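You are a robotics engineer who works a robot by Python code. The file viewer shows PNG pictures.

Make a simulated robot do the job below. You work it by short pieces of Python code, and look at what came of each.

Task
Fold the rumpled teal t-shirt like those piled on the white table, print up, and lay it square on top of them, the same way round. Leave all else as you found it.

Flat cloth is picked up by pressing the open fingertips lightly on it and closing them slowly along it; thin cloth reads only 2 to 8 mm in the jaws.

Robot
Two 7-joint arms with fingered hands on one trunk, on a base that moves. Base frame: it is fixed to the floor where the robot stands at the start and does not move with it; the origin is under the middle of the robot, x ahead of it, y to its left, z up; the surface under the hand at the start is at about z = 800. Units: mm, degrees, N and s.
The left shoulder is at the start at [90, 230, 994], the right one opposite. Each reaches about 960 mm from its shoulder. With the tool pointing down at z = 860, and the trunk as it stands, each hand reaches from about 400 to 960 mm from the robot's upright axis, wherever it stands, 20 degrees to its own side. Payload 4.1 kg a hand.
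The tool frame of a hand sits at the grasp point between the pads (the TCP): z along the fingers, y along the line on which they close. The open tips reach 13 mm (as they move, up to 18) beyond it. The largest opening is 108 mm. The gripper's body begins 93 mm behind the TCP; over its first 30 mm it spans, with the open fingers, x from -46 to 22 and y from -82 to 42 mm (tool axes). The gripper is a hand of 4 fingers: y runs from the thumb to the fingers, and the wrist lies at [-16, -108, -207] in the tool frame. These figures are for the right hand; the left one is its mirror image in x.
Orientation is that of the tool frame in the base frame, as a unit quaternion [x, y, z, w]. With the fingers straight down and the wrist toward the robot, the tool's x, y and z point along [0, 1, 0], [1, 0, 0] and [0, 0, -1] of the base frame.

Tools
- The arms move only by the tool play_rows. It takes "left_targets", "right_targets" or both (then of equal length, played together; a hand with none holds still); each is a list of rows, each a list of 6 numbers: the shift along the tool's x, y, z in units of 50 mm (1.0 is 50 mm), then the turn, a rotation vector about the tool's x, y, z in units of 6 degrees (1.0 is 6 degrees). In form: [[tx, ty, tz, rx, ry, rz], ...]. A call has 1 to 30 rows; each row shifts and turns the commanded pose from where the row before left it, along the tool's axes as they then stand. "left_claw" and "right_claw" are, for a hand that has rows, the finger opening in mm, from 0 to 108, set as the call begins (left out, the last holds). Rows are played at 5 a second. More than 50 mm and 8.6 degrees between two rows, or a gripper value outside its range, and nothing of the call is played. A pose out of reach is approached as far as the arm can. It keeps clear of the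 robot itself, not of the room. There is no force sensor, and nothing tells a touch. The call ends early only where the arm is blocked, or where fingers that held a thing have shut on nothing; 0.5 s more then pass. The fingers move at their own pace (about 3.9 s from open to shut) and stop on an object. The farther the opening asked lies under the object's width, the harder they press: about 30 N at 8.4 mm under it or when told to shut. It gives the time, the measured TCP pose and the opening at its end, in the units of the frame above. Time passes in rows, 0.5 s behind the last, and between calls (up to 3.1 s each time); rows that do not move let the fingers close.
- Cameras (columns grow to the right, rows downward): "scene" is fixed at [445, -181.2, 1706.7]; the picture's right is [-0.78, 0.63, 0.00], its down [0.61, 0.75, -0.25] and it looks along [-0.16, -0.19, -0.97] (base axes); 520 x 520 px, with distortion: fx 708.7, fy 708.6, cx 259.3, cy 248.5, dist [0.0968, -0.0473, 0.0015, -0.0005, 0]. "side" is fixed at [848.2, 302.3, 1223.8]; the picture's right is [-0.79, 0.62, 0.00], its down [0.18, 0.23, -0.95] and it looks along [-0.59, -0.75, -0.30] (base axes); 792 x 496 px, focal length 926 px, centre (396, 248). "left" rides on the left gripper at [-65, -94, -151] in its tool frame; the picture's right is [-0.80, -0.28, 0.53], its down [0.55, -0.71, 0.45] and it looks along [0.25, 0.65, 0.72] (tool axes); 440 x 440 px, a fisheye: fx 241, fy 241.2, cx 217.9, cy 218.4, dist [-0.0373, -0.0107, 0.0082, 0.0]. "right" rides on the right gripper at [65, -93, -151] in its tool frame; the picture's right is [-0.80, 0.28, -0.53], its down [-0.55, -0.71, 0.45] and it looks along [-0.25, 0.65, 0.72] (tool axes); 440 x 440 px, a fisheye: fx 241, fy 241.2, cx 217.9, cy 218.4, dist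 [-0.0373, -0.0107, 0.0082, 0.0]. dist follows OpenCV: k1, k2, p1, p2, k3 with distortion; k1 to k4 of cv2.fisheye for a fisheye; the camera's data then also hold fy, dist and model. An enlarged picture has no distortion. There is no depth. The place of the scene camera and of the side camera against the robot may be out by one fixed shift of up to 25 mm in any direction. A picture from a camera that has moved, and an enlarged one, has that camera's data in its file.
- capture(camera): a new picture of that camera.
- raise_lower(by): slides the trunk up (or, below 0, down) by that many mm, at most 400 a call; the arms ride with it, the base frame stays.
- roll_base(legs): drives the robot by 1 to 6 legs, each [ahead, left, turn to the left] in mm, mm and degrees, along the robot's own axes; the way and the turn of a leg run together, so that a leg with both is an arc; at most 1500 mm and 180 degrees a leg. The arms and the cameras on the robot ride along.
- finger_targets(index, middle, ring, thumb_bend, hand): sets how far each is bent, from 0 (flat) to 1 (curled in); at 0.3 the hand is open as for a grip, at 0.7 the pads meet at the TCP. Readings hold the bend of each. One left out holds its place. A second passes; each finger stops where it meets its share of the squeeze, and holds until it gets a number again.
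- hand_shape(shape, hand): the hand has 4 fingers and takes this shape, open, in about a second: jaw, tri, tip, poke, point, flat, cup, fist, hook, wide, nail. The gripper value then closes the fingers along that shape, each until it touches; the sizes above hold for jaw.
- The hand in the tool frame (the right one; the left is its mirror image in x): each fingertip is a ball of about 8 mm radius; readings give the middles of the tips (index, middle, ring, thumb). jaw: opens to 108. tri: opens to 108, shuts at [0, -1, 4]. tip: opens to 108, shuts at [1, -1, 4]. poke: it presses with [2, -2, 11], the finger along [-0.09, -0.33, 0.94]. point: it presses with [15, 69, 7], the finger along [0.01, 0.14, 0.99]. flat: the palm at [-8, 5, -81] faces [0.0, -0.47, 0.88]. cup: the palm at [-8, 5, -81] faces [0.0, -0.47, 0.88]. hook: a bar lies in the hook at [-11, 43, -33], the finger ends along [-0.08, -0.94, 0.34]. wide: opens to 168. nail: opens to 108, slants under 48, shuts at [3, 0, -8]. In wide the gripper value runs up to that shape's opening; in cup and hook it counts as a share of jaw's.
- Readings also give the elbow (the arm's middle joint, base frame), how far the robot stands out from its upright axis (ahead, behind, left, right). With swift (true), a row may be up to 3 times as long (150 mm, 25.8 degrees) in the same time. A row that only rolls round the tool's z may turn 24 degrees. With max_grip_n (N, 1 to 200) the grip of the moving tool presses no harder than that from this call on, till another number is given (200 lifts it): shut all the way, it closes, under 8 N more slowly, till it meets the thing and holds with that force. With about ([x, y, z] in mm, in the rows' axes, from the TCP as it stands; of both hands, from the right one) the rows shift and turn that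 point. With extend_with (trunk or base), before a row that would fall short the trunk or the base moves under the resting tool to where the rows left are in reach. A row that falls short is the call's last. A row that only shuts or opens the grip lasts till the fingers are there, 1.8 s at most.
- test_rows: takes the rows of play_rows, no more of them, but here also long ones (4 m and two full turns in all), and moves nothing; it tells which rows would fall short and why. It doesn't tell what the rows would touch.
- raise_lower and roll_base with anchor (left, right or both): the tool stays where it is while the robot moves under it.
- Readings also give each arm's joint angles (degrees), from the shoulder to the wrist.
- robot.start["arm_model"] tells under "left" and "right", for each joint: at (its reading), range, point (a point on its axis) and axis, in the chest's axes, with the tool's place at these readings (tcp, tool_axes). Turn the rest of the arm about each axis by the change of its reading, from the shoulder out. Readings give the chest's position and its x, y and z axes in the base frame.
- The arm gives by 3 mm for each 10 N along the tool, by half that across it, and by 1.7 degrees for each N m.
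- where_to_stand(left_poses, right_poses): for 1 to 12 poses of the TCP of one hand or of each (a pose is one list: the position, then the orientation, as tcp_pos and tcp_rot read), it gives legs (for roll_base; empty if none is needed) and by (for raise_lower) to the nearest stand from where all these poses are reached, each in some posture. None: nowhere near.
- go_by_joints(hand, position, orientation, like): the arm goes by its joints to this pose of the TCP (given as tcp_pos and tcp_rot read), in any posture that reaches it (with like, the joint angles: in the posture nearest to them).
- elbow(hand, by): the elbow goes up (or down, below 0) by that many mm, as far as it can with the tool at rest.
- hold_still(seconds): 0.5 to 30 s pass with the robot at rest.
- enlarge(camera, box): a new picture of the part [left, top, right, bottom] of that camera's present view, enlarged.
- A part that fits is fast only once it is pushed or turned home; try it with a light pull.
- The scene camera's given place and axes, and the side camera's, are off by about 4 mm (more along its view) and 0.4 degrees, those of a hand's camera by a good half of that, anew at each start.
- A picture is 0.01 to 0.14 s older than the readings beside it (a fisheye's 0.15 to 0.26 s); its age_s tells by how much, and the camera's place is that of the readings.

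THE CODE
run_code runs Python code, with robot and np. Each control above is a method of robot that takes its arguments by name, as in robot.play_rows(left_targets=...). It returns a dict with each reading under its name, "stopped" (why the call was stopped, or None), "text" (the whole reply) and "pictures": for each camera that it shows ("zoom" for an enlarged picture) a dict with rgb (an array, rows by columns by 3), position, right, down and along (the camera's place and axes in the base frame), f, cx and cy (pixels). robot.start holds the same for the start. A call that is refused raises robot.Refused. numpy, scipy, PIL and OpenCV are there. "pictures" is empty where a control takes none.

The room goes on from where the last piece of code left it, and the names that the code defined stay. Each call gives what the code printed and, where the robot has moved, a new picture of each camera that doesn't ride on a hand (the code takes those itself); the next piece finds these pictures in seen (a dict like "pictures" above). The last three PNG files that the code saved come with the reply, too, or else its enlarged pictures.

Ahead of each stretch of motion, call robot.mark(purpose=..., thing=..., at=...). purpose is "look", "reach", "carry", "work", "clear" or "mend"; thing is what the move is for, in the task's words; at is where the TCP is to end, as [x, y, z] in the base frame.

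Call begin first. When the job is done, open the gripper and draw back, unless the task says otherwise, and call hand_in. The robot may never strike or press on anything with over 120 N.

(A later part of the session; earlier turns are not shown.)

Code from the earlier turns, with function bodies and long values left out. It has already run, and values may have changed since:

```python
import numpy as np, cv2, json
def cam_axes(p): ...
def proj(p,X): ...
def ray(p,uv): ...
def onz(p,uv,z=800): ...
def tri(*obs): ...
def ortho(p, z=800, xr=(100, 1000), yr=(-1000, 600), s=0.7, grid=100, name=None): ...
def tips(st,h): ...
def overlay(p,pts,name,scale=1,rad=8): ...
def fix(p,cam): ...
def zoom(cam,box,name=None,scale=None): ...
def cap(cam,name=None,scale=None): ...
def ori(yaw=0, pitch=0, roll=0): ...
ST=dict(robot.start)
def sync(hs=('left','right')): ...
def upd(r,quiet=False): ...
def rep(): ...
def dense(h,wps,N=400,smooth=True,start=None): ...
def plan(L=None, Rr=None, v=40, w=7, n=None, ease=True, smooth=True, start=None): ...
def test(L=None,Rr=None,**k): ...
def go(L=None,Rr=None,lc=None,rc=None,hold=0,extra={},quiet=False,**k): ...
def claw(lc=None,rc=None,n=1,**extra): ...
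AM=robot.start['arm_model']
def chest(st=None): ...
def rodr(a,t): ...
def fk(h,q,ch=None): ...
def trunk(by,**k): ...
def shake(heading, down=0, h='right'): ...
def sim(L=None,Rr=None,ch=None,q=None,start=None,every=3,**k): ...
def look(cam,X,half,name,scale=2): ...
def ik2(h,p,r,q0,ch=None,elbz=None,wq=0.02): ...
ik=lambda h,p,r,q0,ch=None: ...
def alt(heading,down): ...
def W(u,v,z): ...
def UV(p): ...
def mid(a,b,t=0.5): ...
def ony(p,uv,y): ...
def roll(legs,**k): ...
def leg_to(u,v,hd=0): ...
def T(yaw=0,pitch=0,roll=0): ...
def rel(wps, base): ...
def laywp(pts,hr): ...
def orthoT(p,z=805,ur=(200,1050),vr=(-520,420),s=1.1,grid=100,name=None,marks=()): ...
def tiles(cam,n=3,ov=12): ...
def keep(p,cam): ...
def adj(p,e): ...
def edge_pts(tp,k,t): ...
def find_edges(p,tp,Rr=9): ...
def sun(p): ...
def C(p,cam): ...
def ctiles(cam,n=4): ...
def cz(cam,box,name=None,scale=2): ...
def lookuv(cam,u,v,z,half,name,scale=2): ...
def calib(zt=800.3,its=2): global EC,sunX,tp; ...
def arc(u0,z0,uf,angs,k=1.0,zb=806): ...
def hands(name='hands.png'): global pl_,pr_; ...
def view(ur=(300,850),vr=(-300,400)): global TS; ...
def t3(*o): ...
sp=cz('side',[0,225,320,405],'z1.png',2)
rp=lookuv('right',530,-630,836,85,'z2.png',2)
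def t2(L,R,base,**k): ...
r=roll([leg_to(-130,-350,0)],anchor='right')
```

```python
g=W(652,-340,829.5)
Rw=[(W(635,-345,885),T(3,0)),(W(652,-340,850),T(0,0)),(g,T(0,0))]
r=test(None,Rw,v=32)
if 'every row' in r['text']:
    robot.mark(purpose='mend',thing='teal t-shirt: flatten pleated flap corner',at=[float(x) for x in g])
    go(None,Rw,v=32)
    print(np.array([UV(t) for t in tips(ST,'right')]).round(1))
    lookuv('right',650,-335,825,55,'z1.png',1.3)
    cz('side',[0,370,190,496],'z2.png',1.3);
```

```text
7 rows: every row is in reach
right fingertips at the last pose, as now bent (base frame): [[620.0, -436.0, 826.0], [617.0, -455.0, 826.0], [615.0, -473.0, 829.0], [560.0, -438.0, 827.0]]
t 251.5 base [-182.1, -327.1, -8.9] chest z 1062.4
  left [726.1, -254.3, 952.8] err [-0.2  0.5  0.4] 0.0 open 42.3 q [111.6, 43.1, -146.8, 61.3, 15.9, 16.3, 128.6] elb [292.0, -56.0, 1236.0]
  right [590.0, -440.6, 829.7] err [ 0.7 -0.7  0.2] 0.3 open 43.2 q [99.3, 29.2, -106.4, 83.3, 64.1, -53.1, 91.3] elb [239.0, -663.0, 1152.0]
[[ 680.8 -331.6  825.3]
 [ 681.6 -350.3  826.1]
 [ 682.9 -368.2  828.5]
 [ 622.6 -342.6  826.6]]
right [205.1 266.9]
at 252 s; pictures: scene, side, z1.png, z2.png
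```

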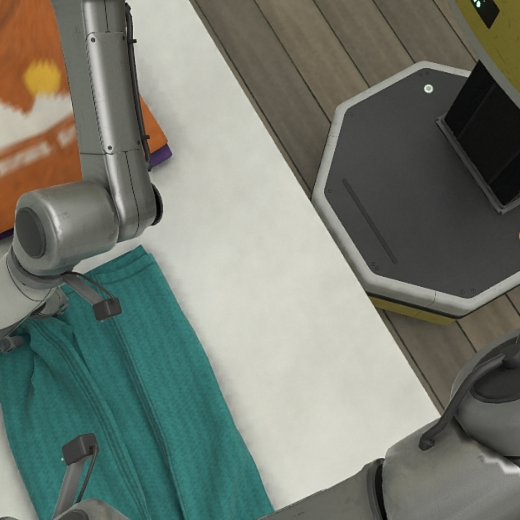

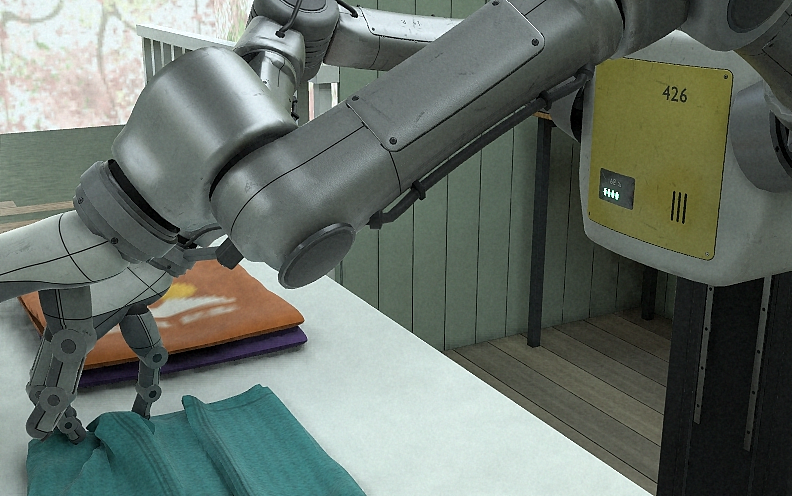

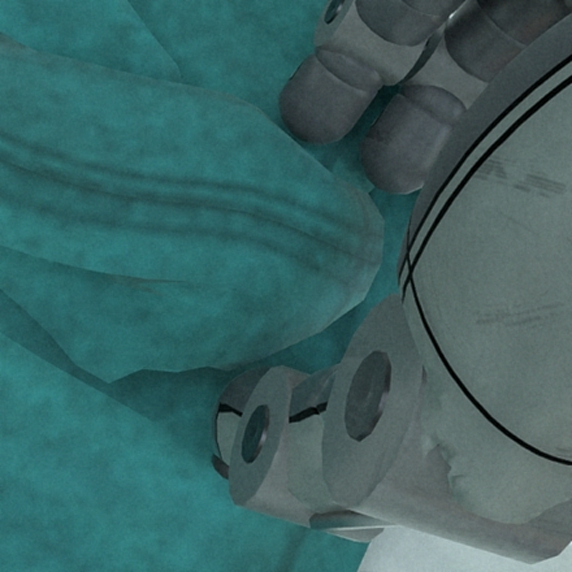

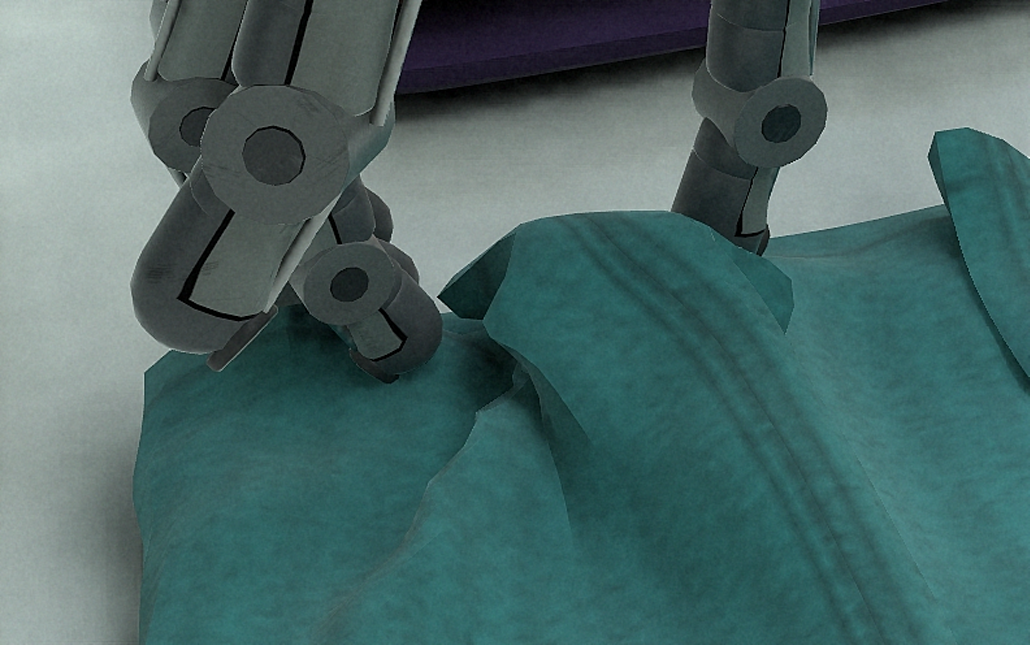

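```python
claw(rc=0,n=9)
go(None,[(W(638,-345,848),T(0,1)),(W(606,-349,842),T(0,3))],v=18)
lookuv('right',650,-335,820,75,'z1.png',1.3)
cz('side',[0,370,230,496],'z2.png',1.6);
```

```text
t 255.8 base [-182.1, -327.1, -8.9] chest z 1062.4
  left [726.1, -254.3, 952.8] err [-0.2  0.5  0.4] 0.0 open 42.3 q [111.6, 43.1, -146.8, 61.3, 15.9, 16.3, 128.6] elb [292.0, -56.0, 1236.0]
  right [590.0, -440.5, 829.8] err [ 0.7 -0.6  0.3] 0.3 open 0.0 q [99.3, 29.2, -106.4, 83.3, 64.1, -53.1, 91.3] elb [239.0, -663.0, 1152.0]
t 257.3 base [-182.1, -327.1, -8.9] chest z 1063.1
  left [726.2, -254.3, 952.5] err [-0.1  0.5  0.1] 0.0 open 42.3 q [111.5, 43.1, -146.8, 61.2, 15.9, 16.3, 128.6] elb [292.0, -56.0, 1236.0]
  right [542.0, -441.9, 842.4] err [-0.4 -0.5  0.4] 0.1 open 0.0 q [100.8, 34.9, -107.1, 97.9, 54.9, -57.7, 102.6] elb [225.0, -695.0, 1172.0]
right [202.1 228.9]
at 258 s; pictures: scene, side, z1.png, z2.png
```

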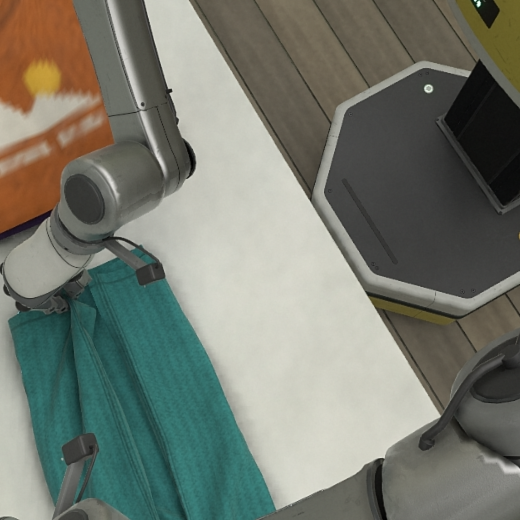

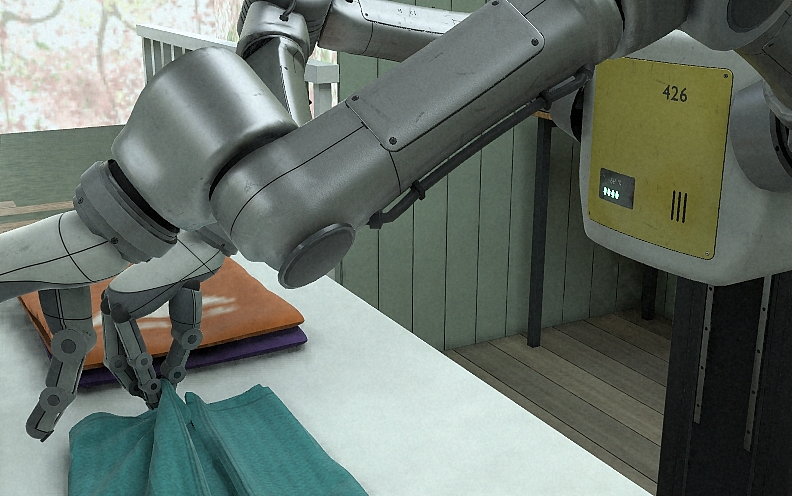

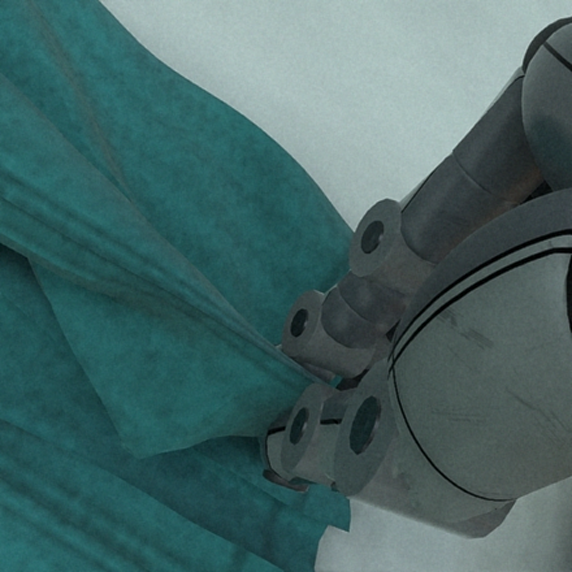

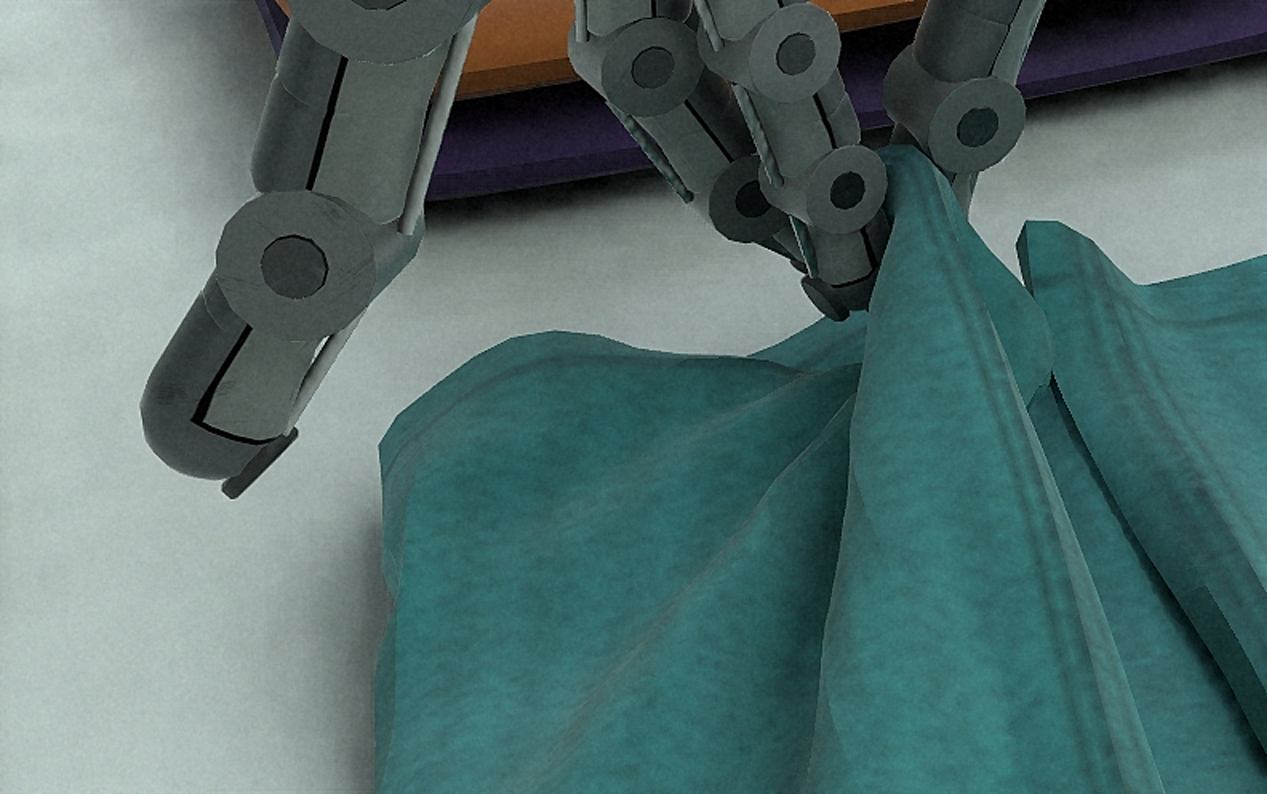

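```python
TS=[C(p,'scene') for p in tiles('scene',2)]
orthoT(TS,z=808,ur=(450,800),vr=(-450,0),s=2.2,grid=50,name='o1.png')
hands()
lz=lookuv('left',690,-310,815,50,'z1.png',1.8)
```

```text
left [410.6 232.5]
at 258 s; pictures: o1.png, hands.png, z1.png
```

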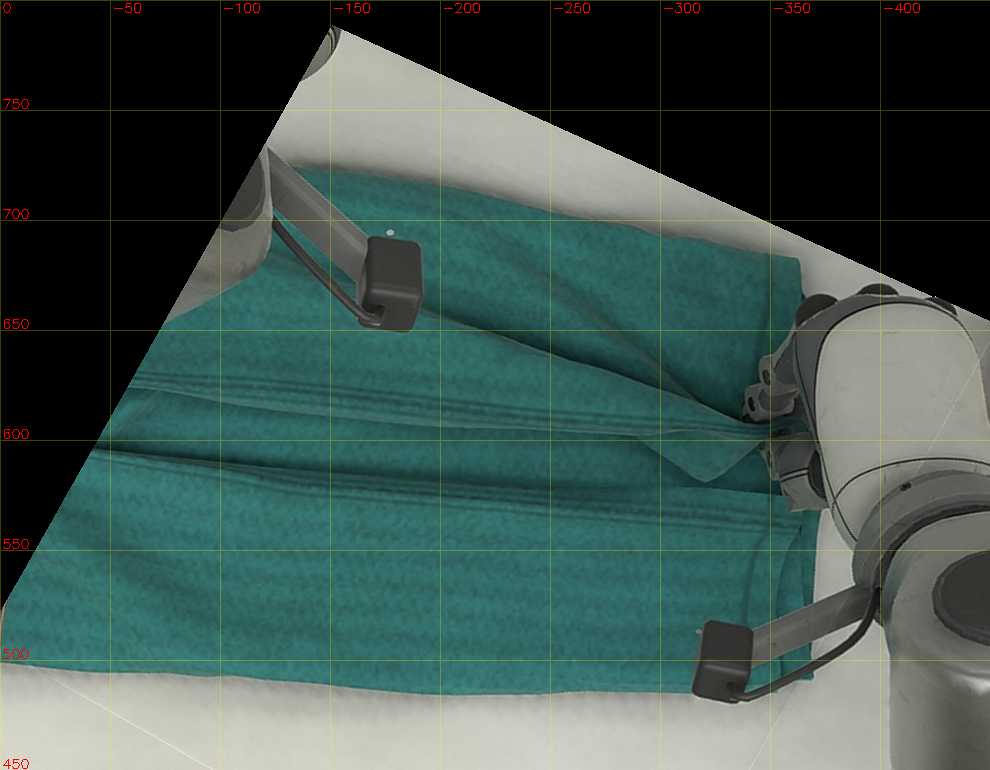

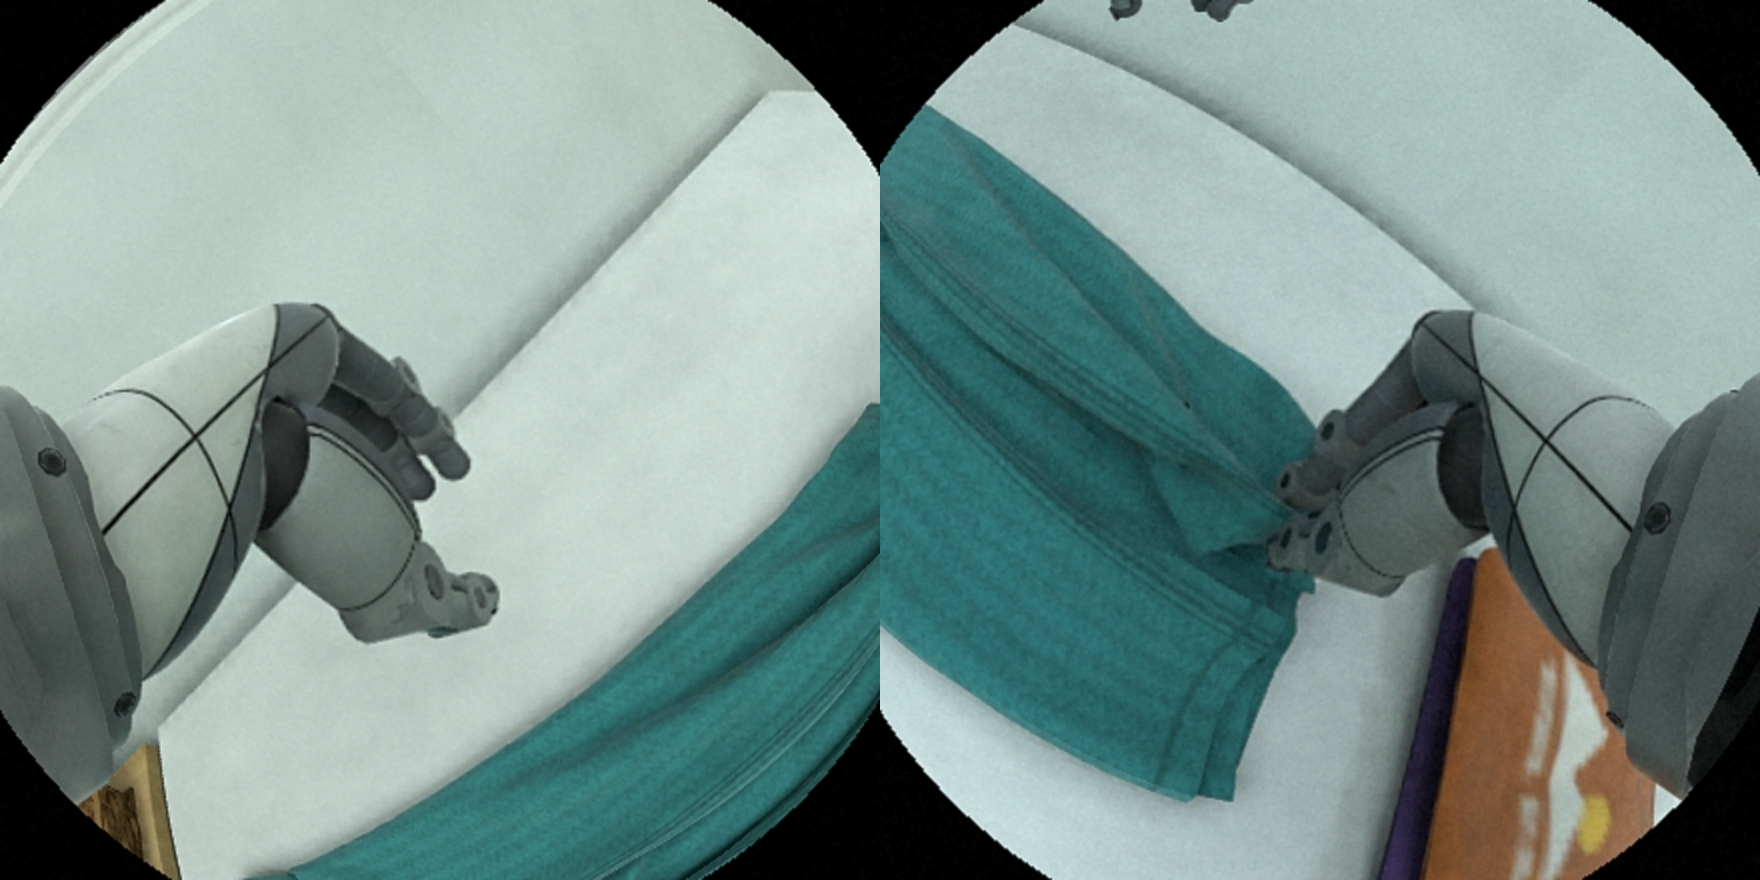

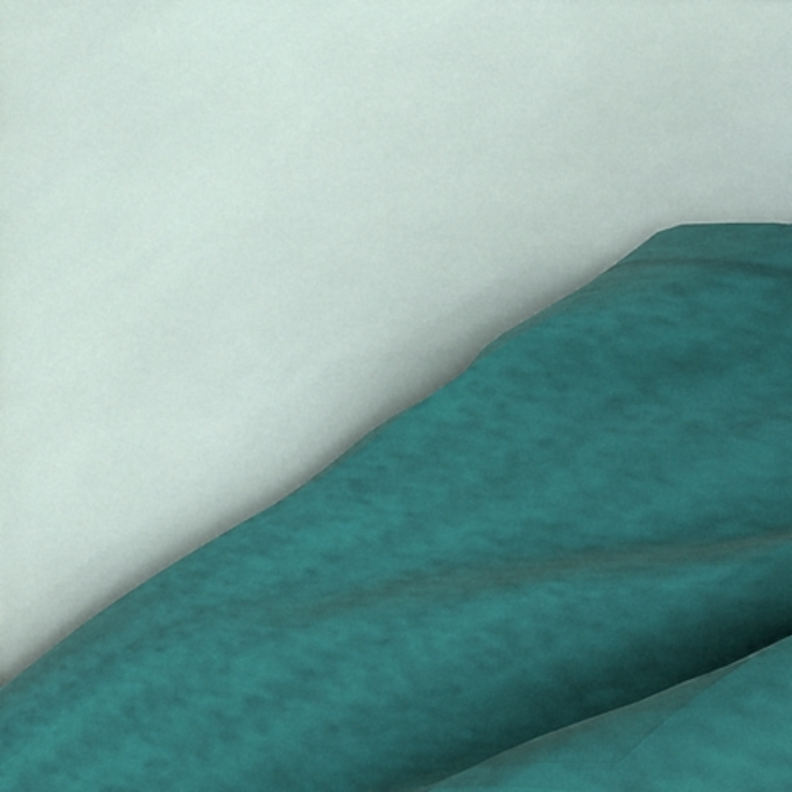

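```python
Rw=[(W(645,-346,870),T(3,4)),(W(700,-342,886),T(7,8)),(W(755,-335,872),T(10,14)),(W(792,-330,838),T(12,18))]
r=test(None,Rw,v=25)
if 'every row' in r['text']:
    robot.mark(purpose='mend',thing='teal t-shirt: draw far crease back out at the hem',at=[float(x) for x in W(792,-330,838)])
    go(None,Rw,v=25)
    TS=[C(p,'scene') for p in tiles('scene',2)]
    orthoT(TS,z=808,ur=(450,800),vr=(-450,0),s=2.2,grid=50,name='o1.png')
    hands()
    cz('side',[0,350,260,496],'z2.png',1.6);
```

```text
11 rows: every row is in reach
right fingertips at the last pose, as now bent (base frame): [[733.0, -443.0, 835.0], [733.0, -462.0, 834.0], [731.0, -481.0, 839.0], [720.0, -453.0, 831.0]]
t 260.4 base [-182.1, -327.1, -8.9] chest z 1062.9
  left [726.0, -254.3, 953.0] err [-0.3  0.5  0.6] 0.0 open 42.3 q [111.6, 43.2, -146.8, 61.4, 15.8, 16.2, 128.6] elb [292.0, -56.0, 1237.0]
  right [730.1, -453.1, 838.9] err [ 1.  -0.7  0.9] 0.2 open 0.0 q [91.3, 18.9, -106.7, 50.7, 52.4, -29.3, 78.0] elb [253.0, -616.0, 1078.0]
at 261 s; pictures: scene, side, o1.png, hands.png, z2.png
```

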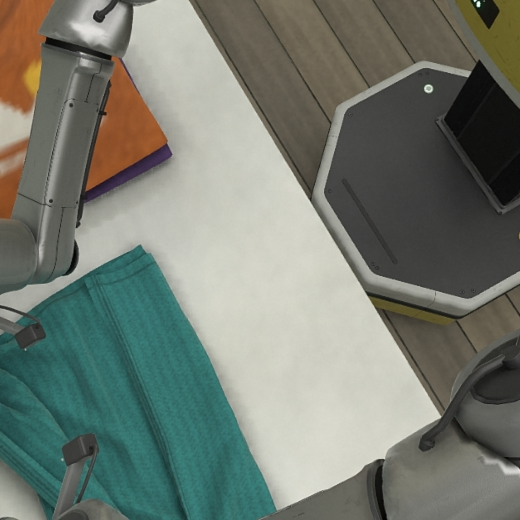

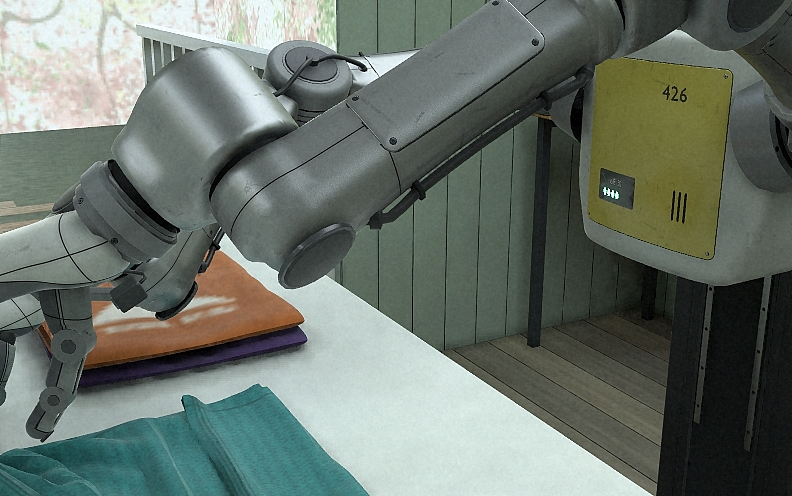

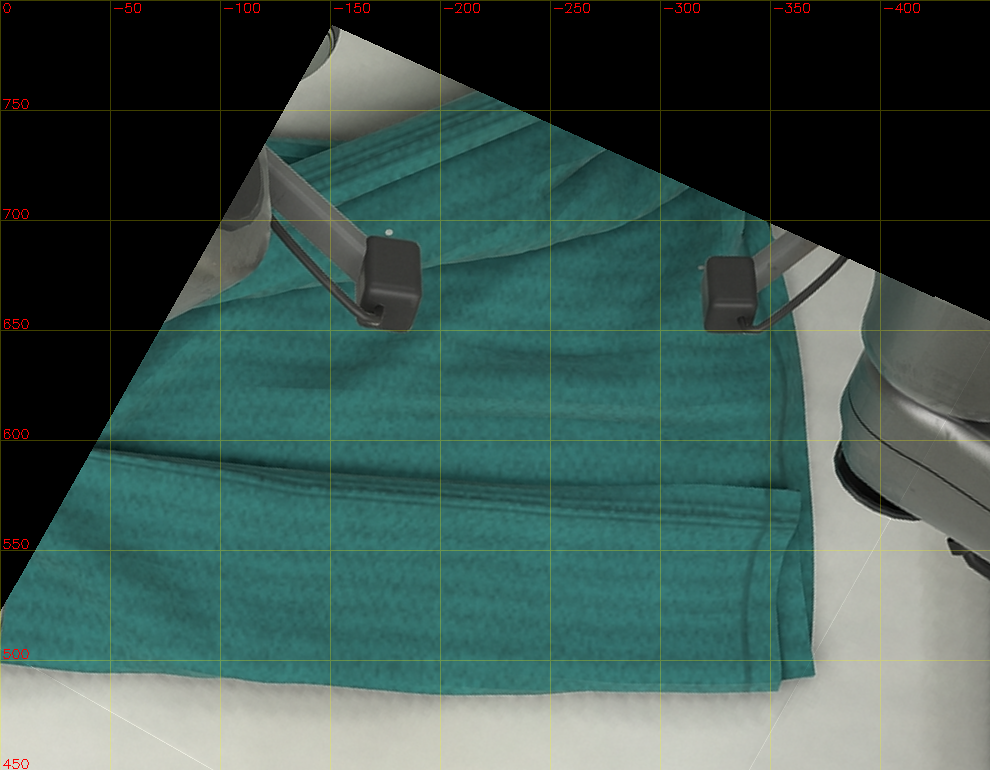

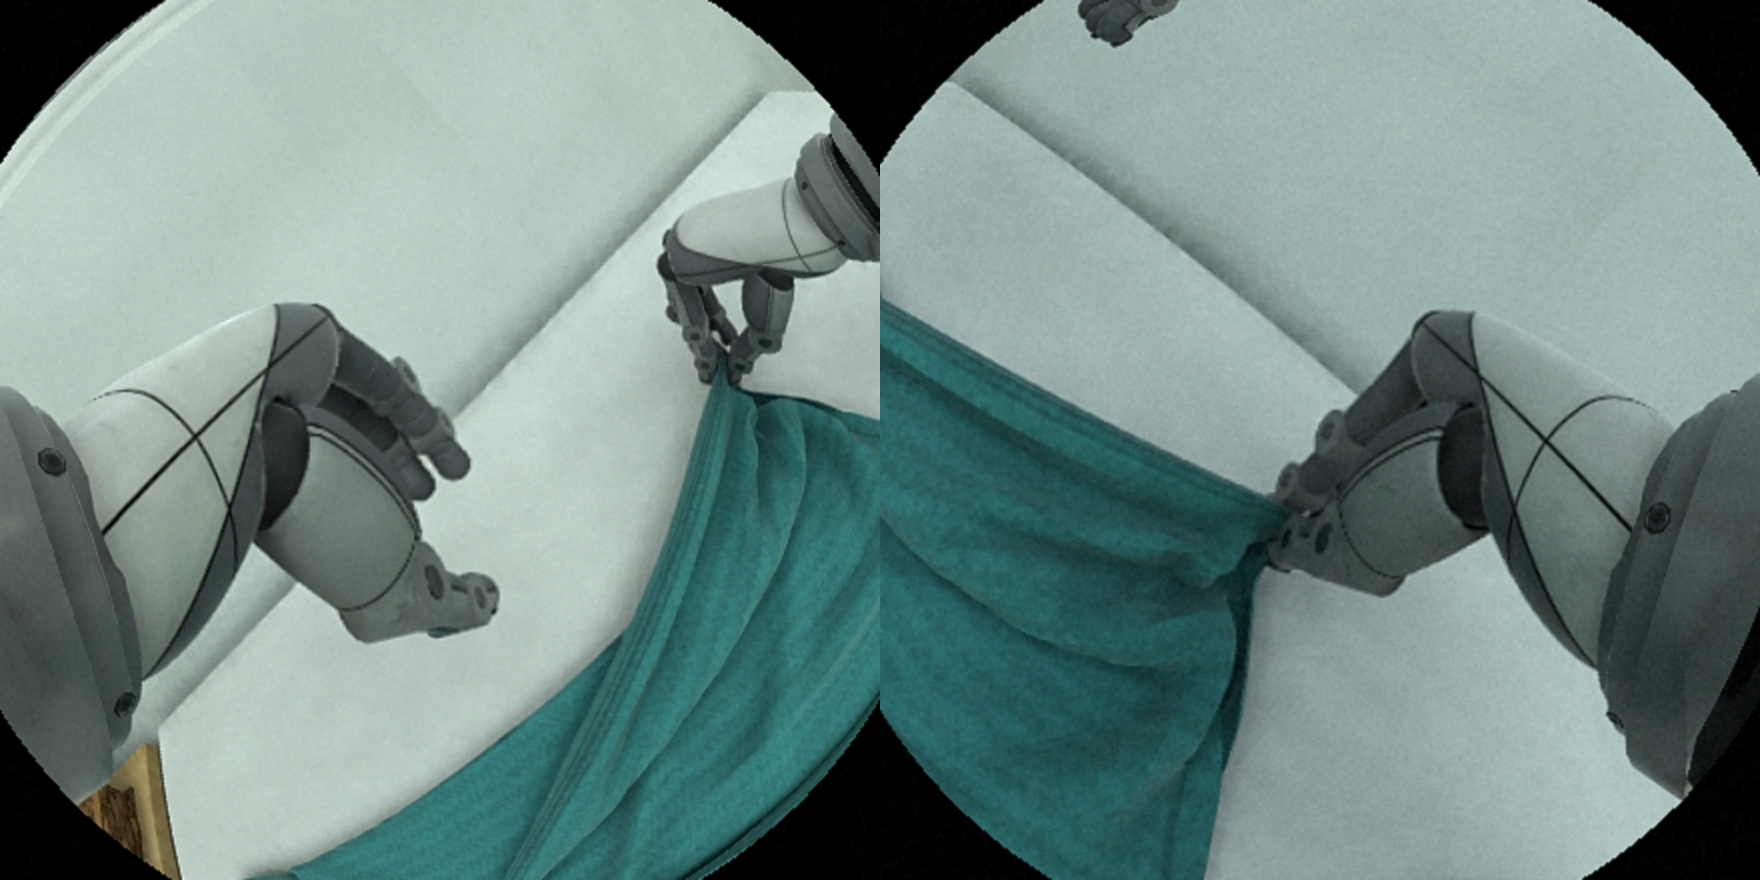

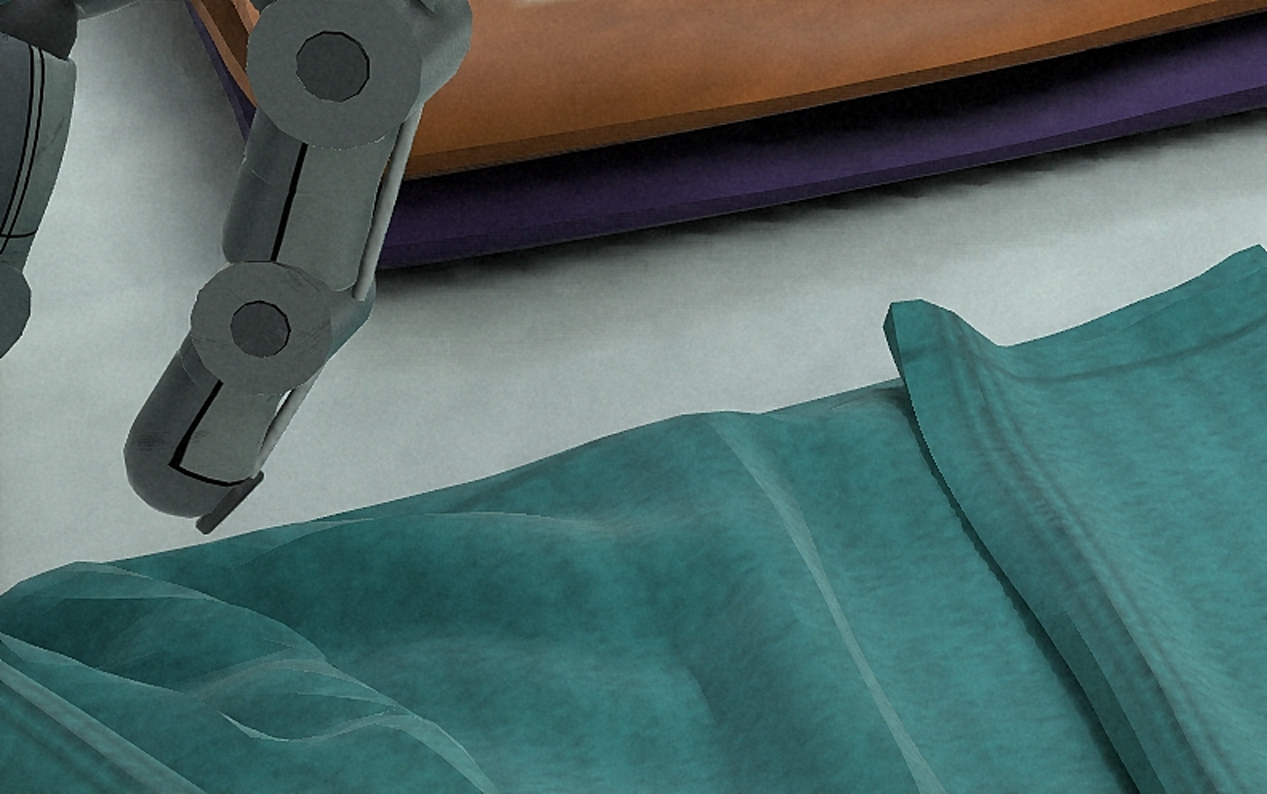

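```python
z1=lookuv('left',765,-315,825,45,'z1.png',2)
z2=lookuv('right',760,-310,820,70,'z2.png',2)
```

```text
left [367.  202.4]
right [165.7 287.4]
at 261 s; pictures: z1.png, z2.png
```

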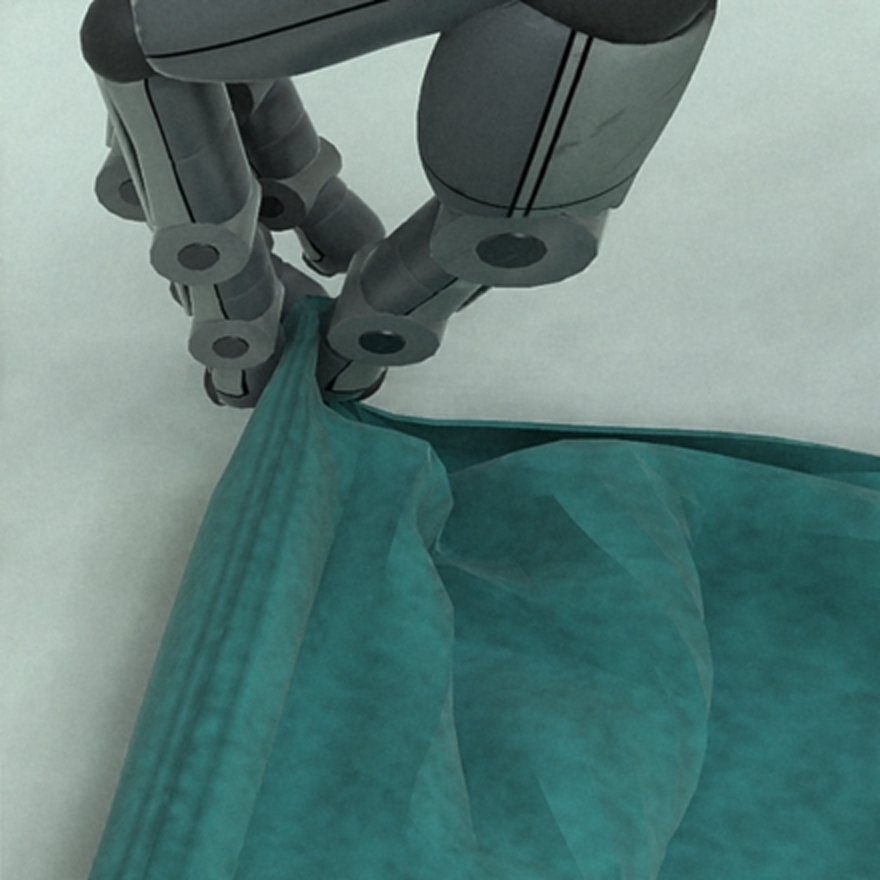

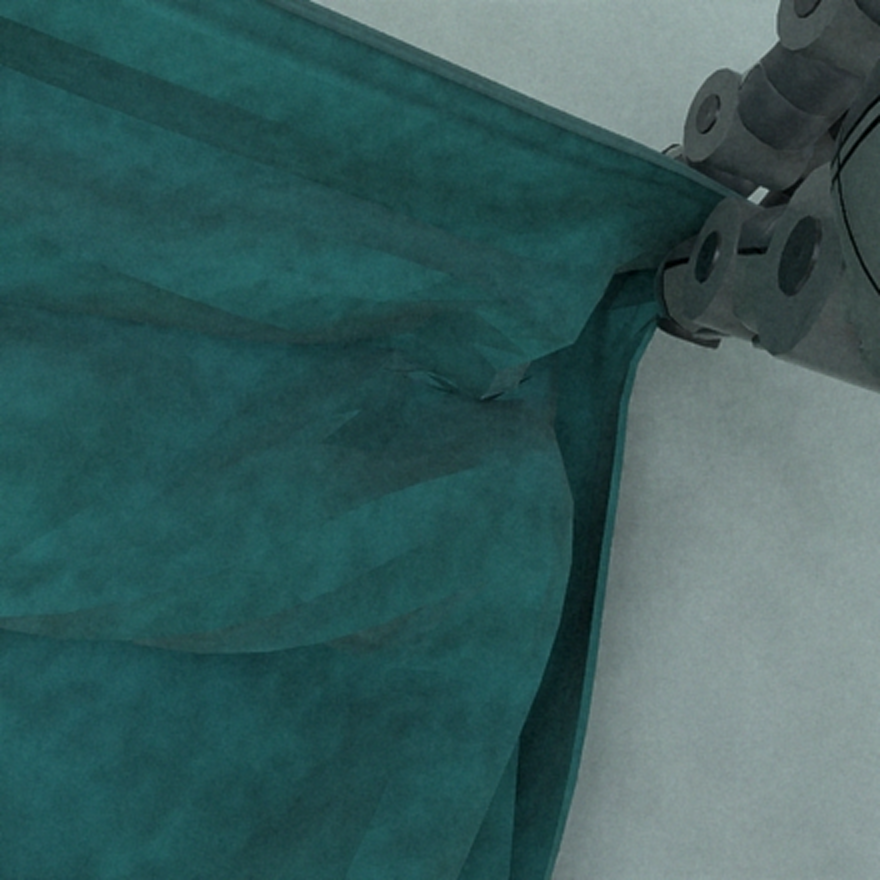

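```python
go(None,[(W(794,-325,833),T(12,16))],rc=32,n=1,ease=False,hold=5)
z1=lookuv('left',780,-320,825,35,'z1.png',2)
z2=lookuv('right',780,-320,825,55,'z2.png',2)
print(np.array([UV(t) for t in tips(ST,'right')]).round(1))
```

```text
t 262.9 base [-182.1, -327.1, -8.9] chest z 1062.8
  left [726.1, -254.2, 952.8] err [-0.2  0.6  0.4] 0.0 open 42.3 q [111.6, 43.1, -146.8, 61.4, 15.8, 16.2, 128.6] elb [292.0, -56.0, 1237.0]
  right [732.2, -449.1, 834.3] err [ 0.4 -1.3  1.3] 0.2 open 33.5 q [91.7, 16.5, -107.3, 47.0, 60.0, -29.3, 71.7] elb [255.0, -600.0, 1076.0]
left [360.2 196.3]
right [196.  277.8]
[[ 815.6 -313.4  837. ]
 [ 820.9 -330.6  837.3]
 [ 823.6 -348.8  840.5]
 [ 772.4 -332.4  825.4]]
at 263 s; pictures: scene, side, z1.png, z2.png
```

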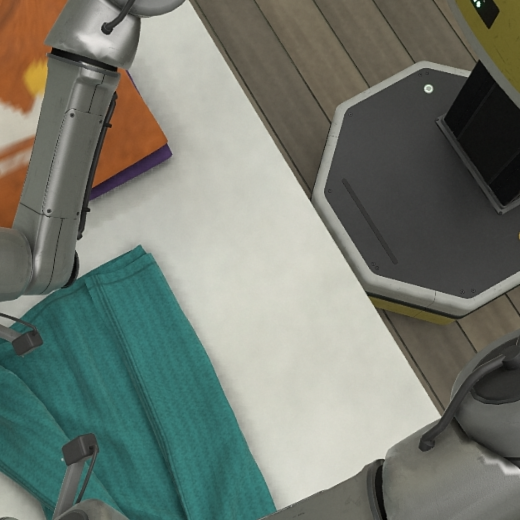

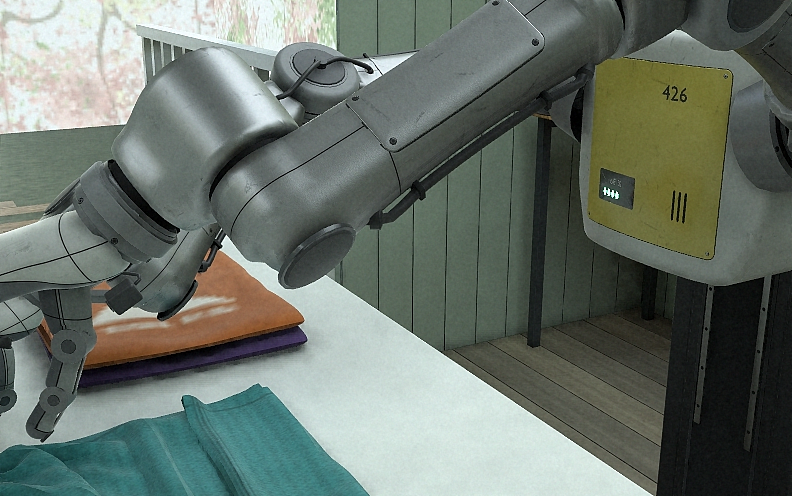

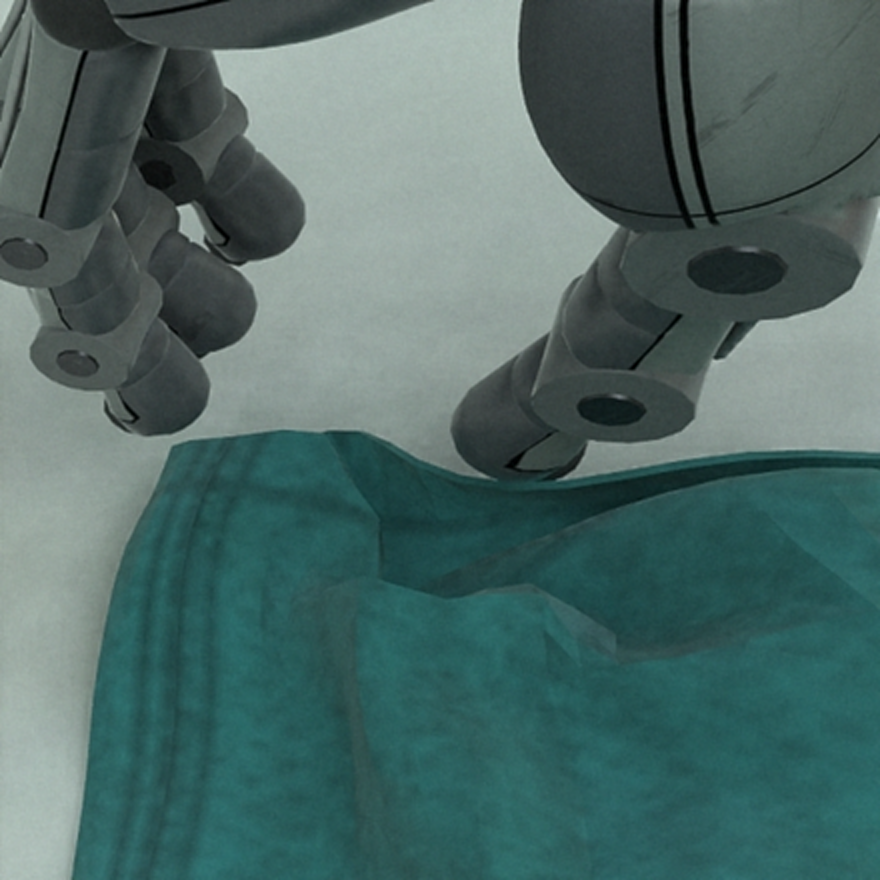

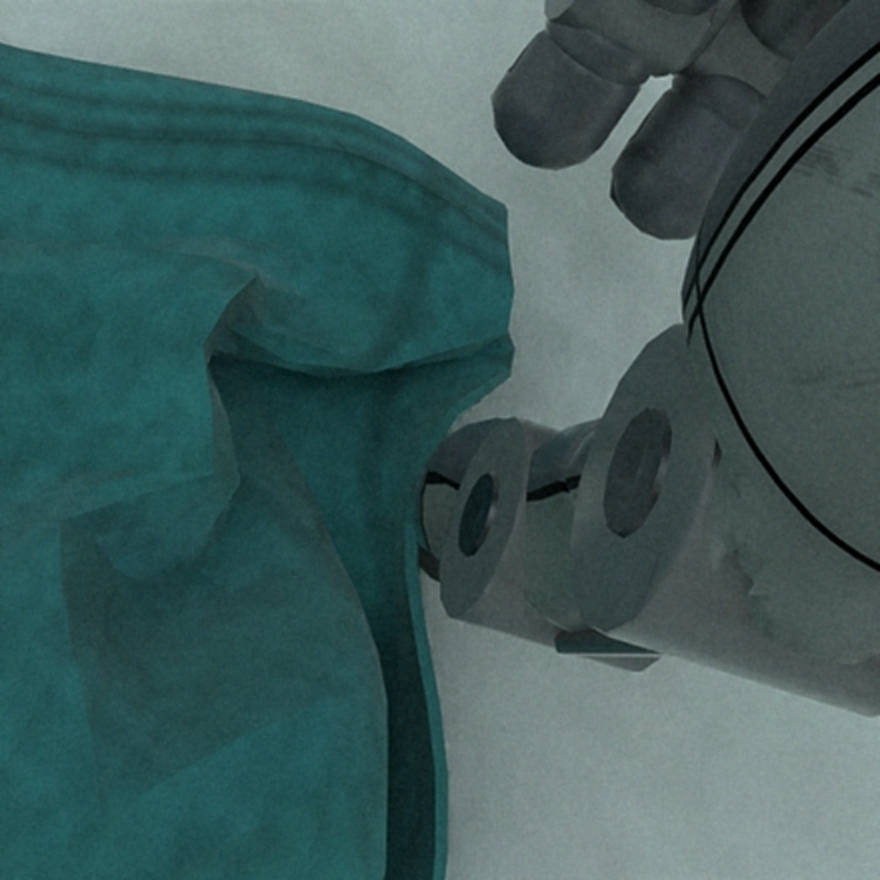

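```python
print('seam',t3((z1,(220,438)),(z2,(508,245))))
print('outer',t3((z1,(172,446)),(z2,(505,207))))
print('lip',t3((z1,(330,432)),(z2,(510,335))))
print('lip2',t3((z1,(362,433)),(z2,(512,370))))
print('inner hem kink',t3((z1,(380,578)),(z2,(213,355))))
print('stitch at seam',t3((z1,(200,485)),(z2,(440,205))))
```

```text
seam (array([ 811.7, -319.8,  817.8]), array([0.6, 0.6]))
outer (array([ 819.7, -317.2,  815.3]), array([0.8, 0.8]))
lip (array([ 794.5, -324.4,  822. ]), array([0.8, 0.8]))
lip2 (array([ 791. , -326.6,  821.1]), array([1.1, 1.1]))
inner hem kink (array([ 768.7, -300.3,  821.5]), array([1.9, 1.9]))
stitch at seam (array([ 807.8, -309.6,  818.7]), array([0.8, 0.8]))
at 263 s; pictures: none, as the robot has not moved
```

```python
g=W(812,-309,821.5)
Rw=[(W(811,-314,836),T(13,16)),(g,T(13,15))]
r=test(None,Rw,v=15)
if 'every row' in r['text']:
    robot.mark(purpose='mend',thing='teal t-shirt: retake far flap corner by its seam',at=[float(x) for x in g])
    go(None,Rw,rc=24,v=15,quiet=True)
    z1=lookuv('left',800,-315,820,30,'z0.png',1.2)
    claw(rc=0,n=6)
    Rw=[(W(812,-314,860),T(12,15)),(W(790,-324,900),T(10,13))]
    r=test(None,Rw,v=22)
    if 'every row' in r['text']: go(None,Rw,v=22)
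    z1=lookuv('left',765,-315,850,55,'z1.png',2)
    hands()
```

```text
4 rows: right hand would fall short: row 3 (row 3: the arm is stretched; short by 6.0 mm and 0.0 degrees; no clear posture reaches the last pose from here; it does with the base 100.0 mm ahead and 0.0 to the left; with extend_with the robot looks for a place from which the rows are in reach)
right fingertips at the last pose, as now bent (base frame): [[775.0, -426.0, 824.0], [777.0, -444.0, 824.0], [778.0, -462.0, 827.0], [729.0, -439.0, 813.0]]
at 263 s; pictures: scene, side
```

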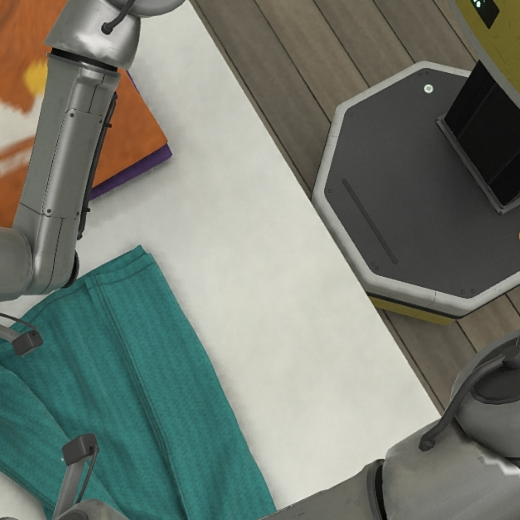

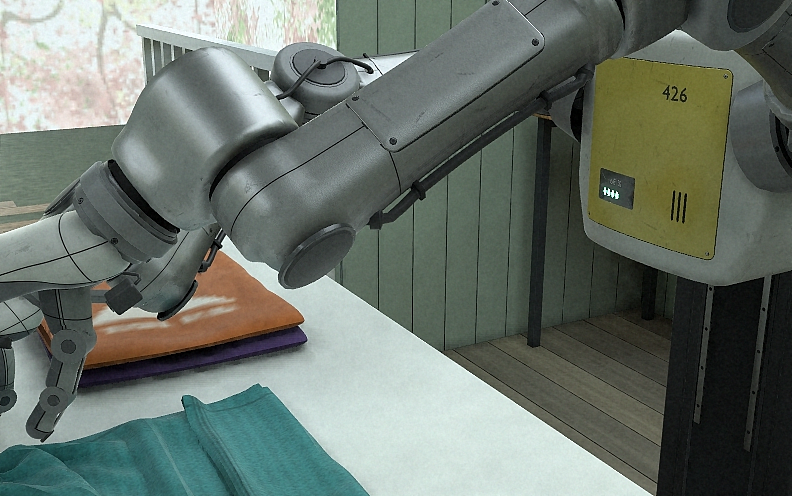

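```python
g=W(811,-309,821.5)
for pit in (20,22,24):
    Rw=[(W(808,-315,838),T(14,pit)),(g,T(15,pit))]
    r=test(None,Rw,v=15)
    if 'every row' in r['text']: break
if 'every row' in r['text']:
    robot.mark(purpose='mend',thing='teal t-shirt: retake far flap corner by its seam',at=[float(x) for x in g])
    go(None,Rw,rc=22,v=15,quiet=True)
    print(np.array([UV(t) for t in tips(ST,'right')]).round(1))
    z1=lookuv('left',800,-315,820,30,'z0.png',1.2)
    claw(rc=0,n=6)
    Rw=[(W(811,-314,860),T(14,pit)),(W(790,-324,900),T(10,17))]
    r=test(None,Rw,v=22)
    if 'every row' in r['text']: go(None,Rw,v=22)
    z1=lookuv('left',765,-315,850,55,'z1.png',2)
    hands()
```

```text
4 rows: every row is in reach
right fingertips at the last pose, as now bent (base frame): [[773.0, -425.0, 826.0], [776.0, -443.0, 827.0], [777.0, -461.0, 829.0], [729.0, -440.0, 811.0]]
[[ 828.  -297.   824.8]
 [ 833.  -314.   824.5]
 [ 836.2 -332.2  829.2]
 [ 797.9 -313.2  815. ]]
left [348.4 196.3]
t 268.2 base [-182.1, -327.1, -8.9] chest z 1062.8
  left [726.1, -254.3, 952.8] err [-0.2  0.5  0.4] 0.0 open 42.3 q [111.6, 43.1, -146.8, 61.4, 15.8, 16.2, 128.6] elb [292.0, -56.0, 1237.0]
  right [750.8, -435.7, 822.6] err [-0.4 -1.   1.1] 0.2 open 0.0 q [88.8, 11.0, -107.4, 36.3, 60.4, -22.8, 67.3] elb [253.9, -571.0, 1046.0]
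6 rows: every row is in reach
right fingertips at the last pose, as now bent (base frame): [[736.0, -436.0, 897.0], [718.0, -458.0, 900.0], [728.0, -475.0, 901.0], [732.0, -444.0, 901.0]]
t 270.7 base [-182.1, -327.1, -8.9] chest z 1064.7
  left [726.3, -254.1, 952.7] err [0.  0.7 0.3] 0.0 open 42.3 q [111.4, 43.1, -146.6, 61.4, 15.8, 16.0, 128.5] elb [292.0, -55.0, 1238.0]
  right [727.7, -446.7, 900.9] err [-0.3 -0.6  0.9] 0.1 open 0.0 q [97.3, 20.4, -106.1, 53.8, 60.6, -34.5, 74.1] elb [252.0, -613.0, 1124.0]
left [364.1 189.8]
at 271 s; pictures: scene, side, z0.png, z1.png, hands.png
```

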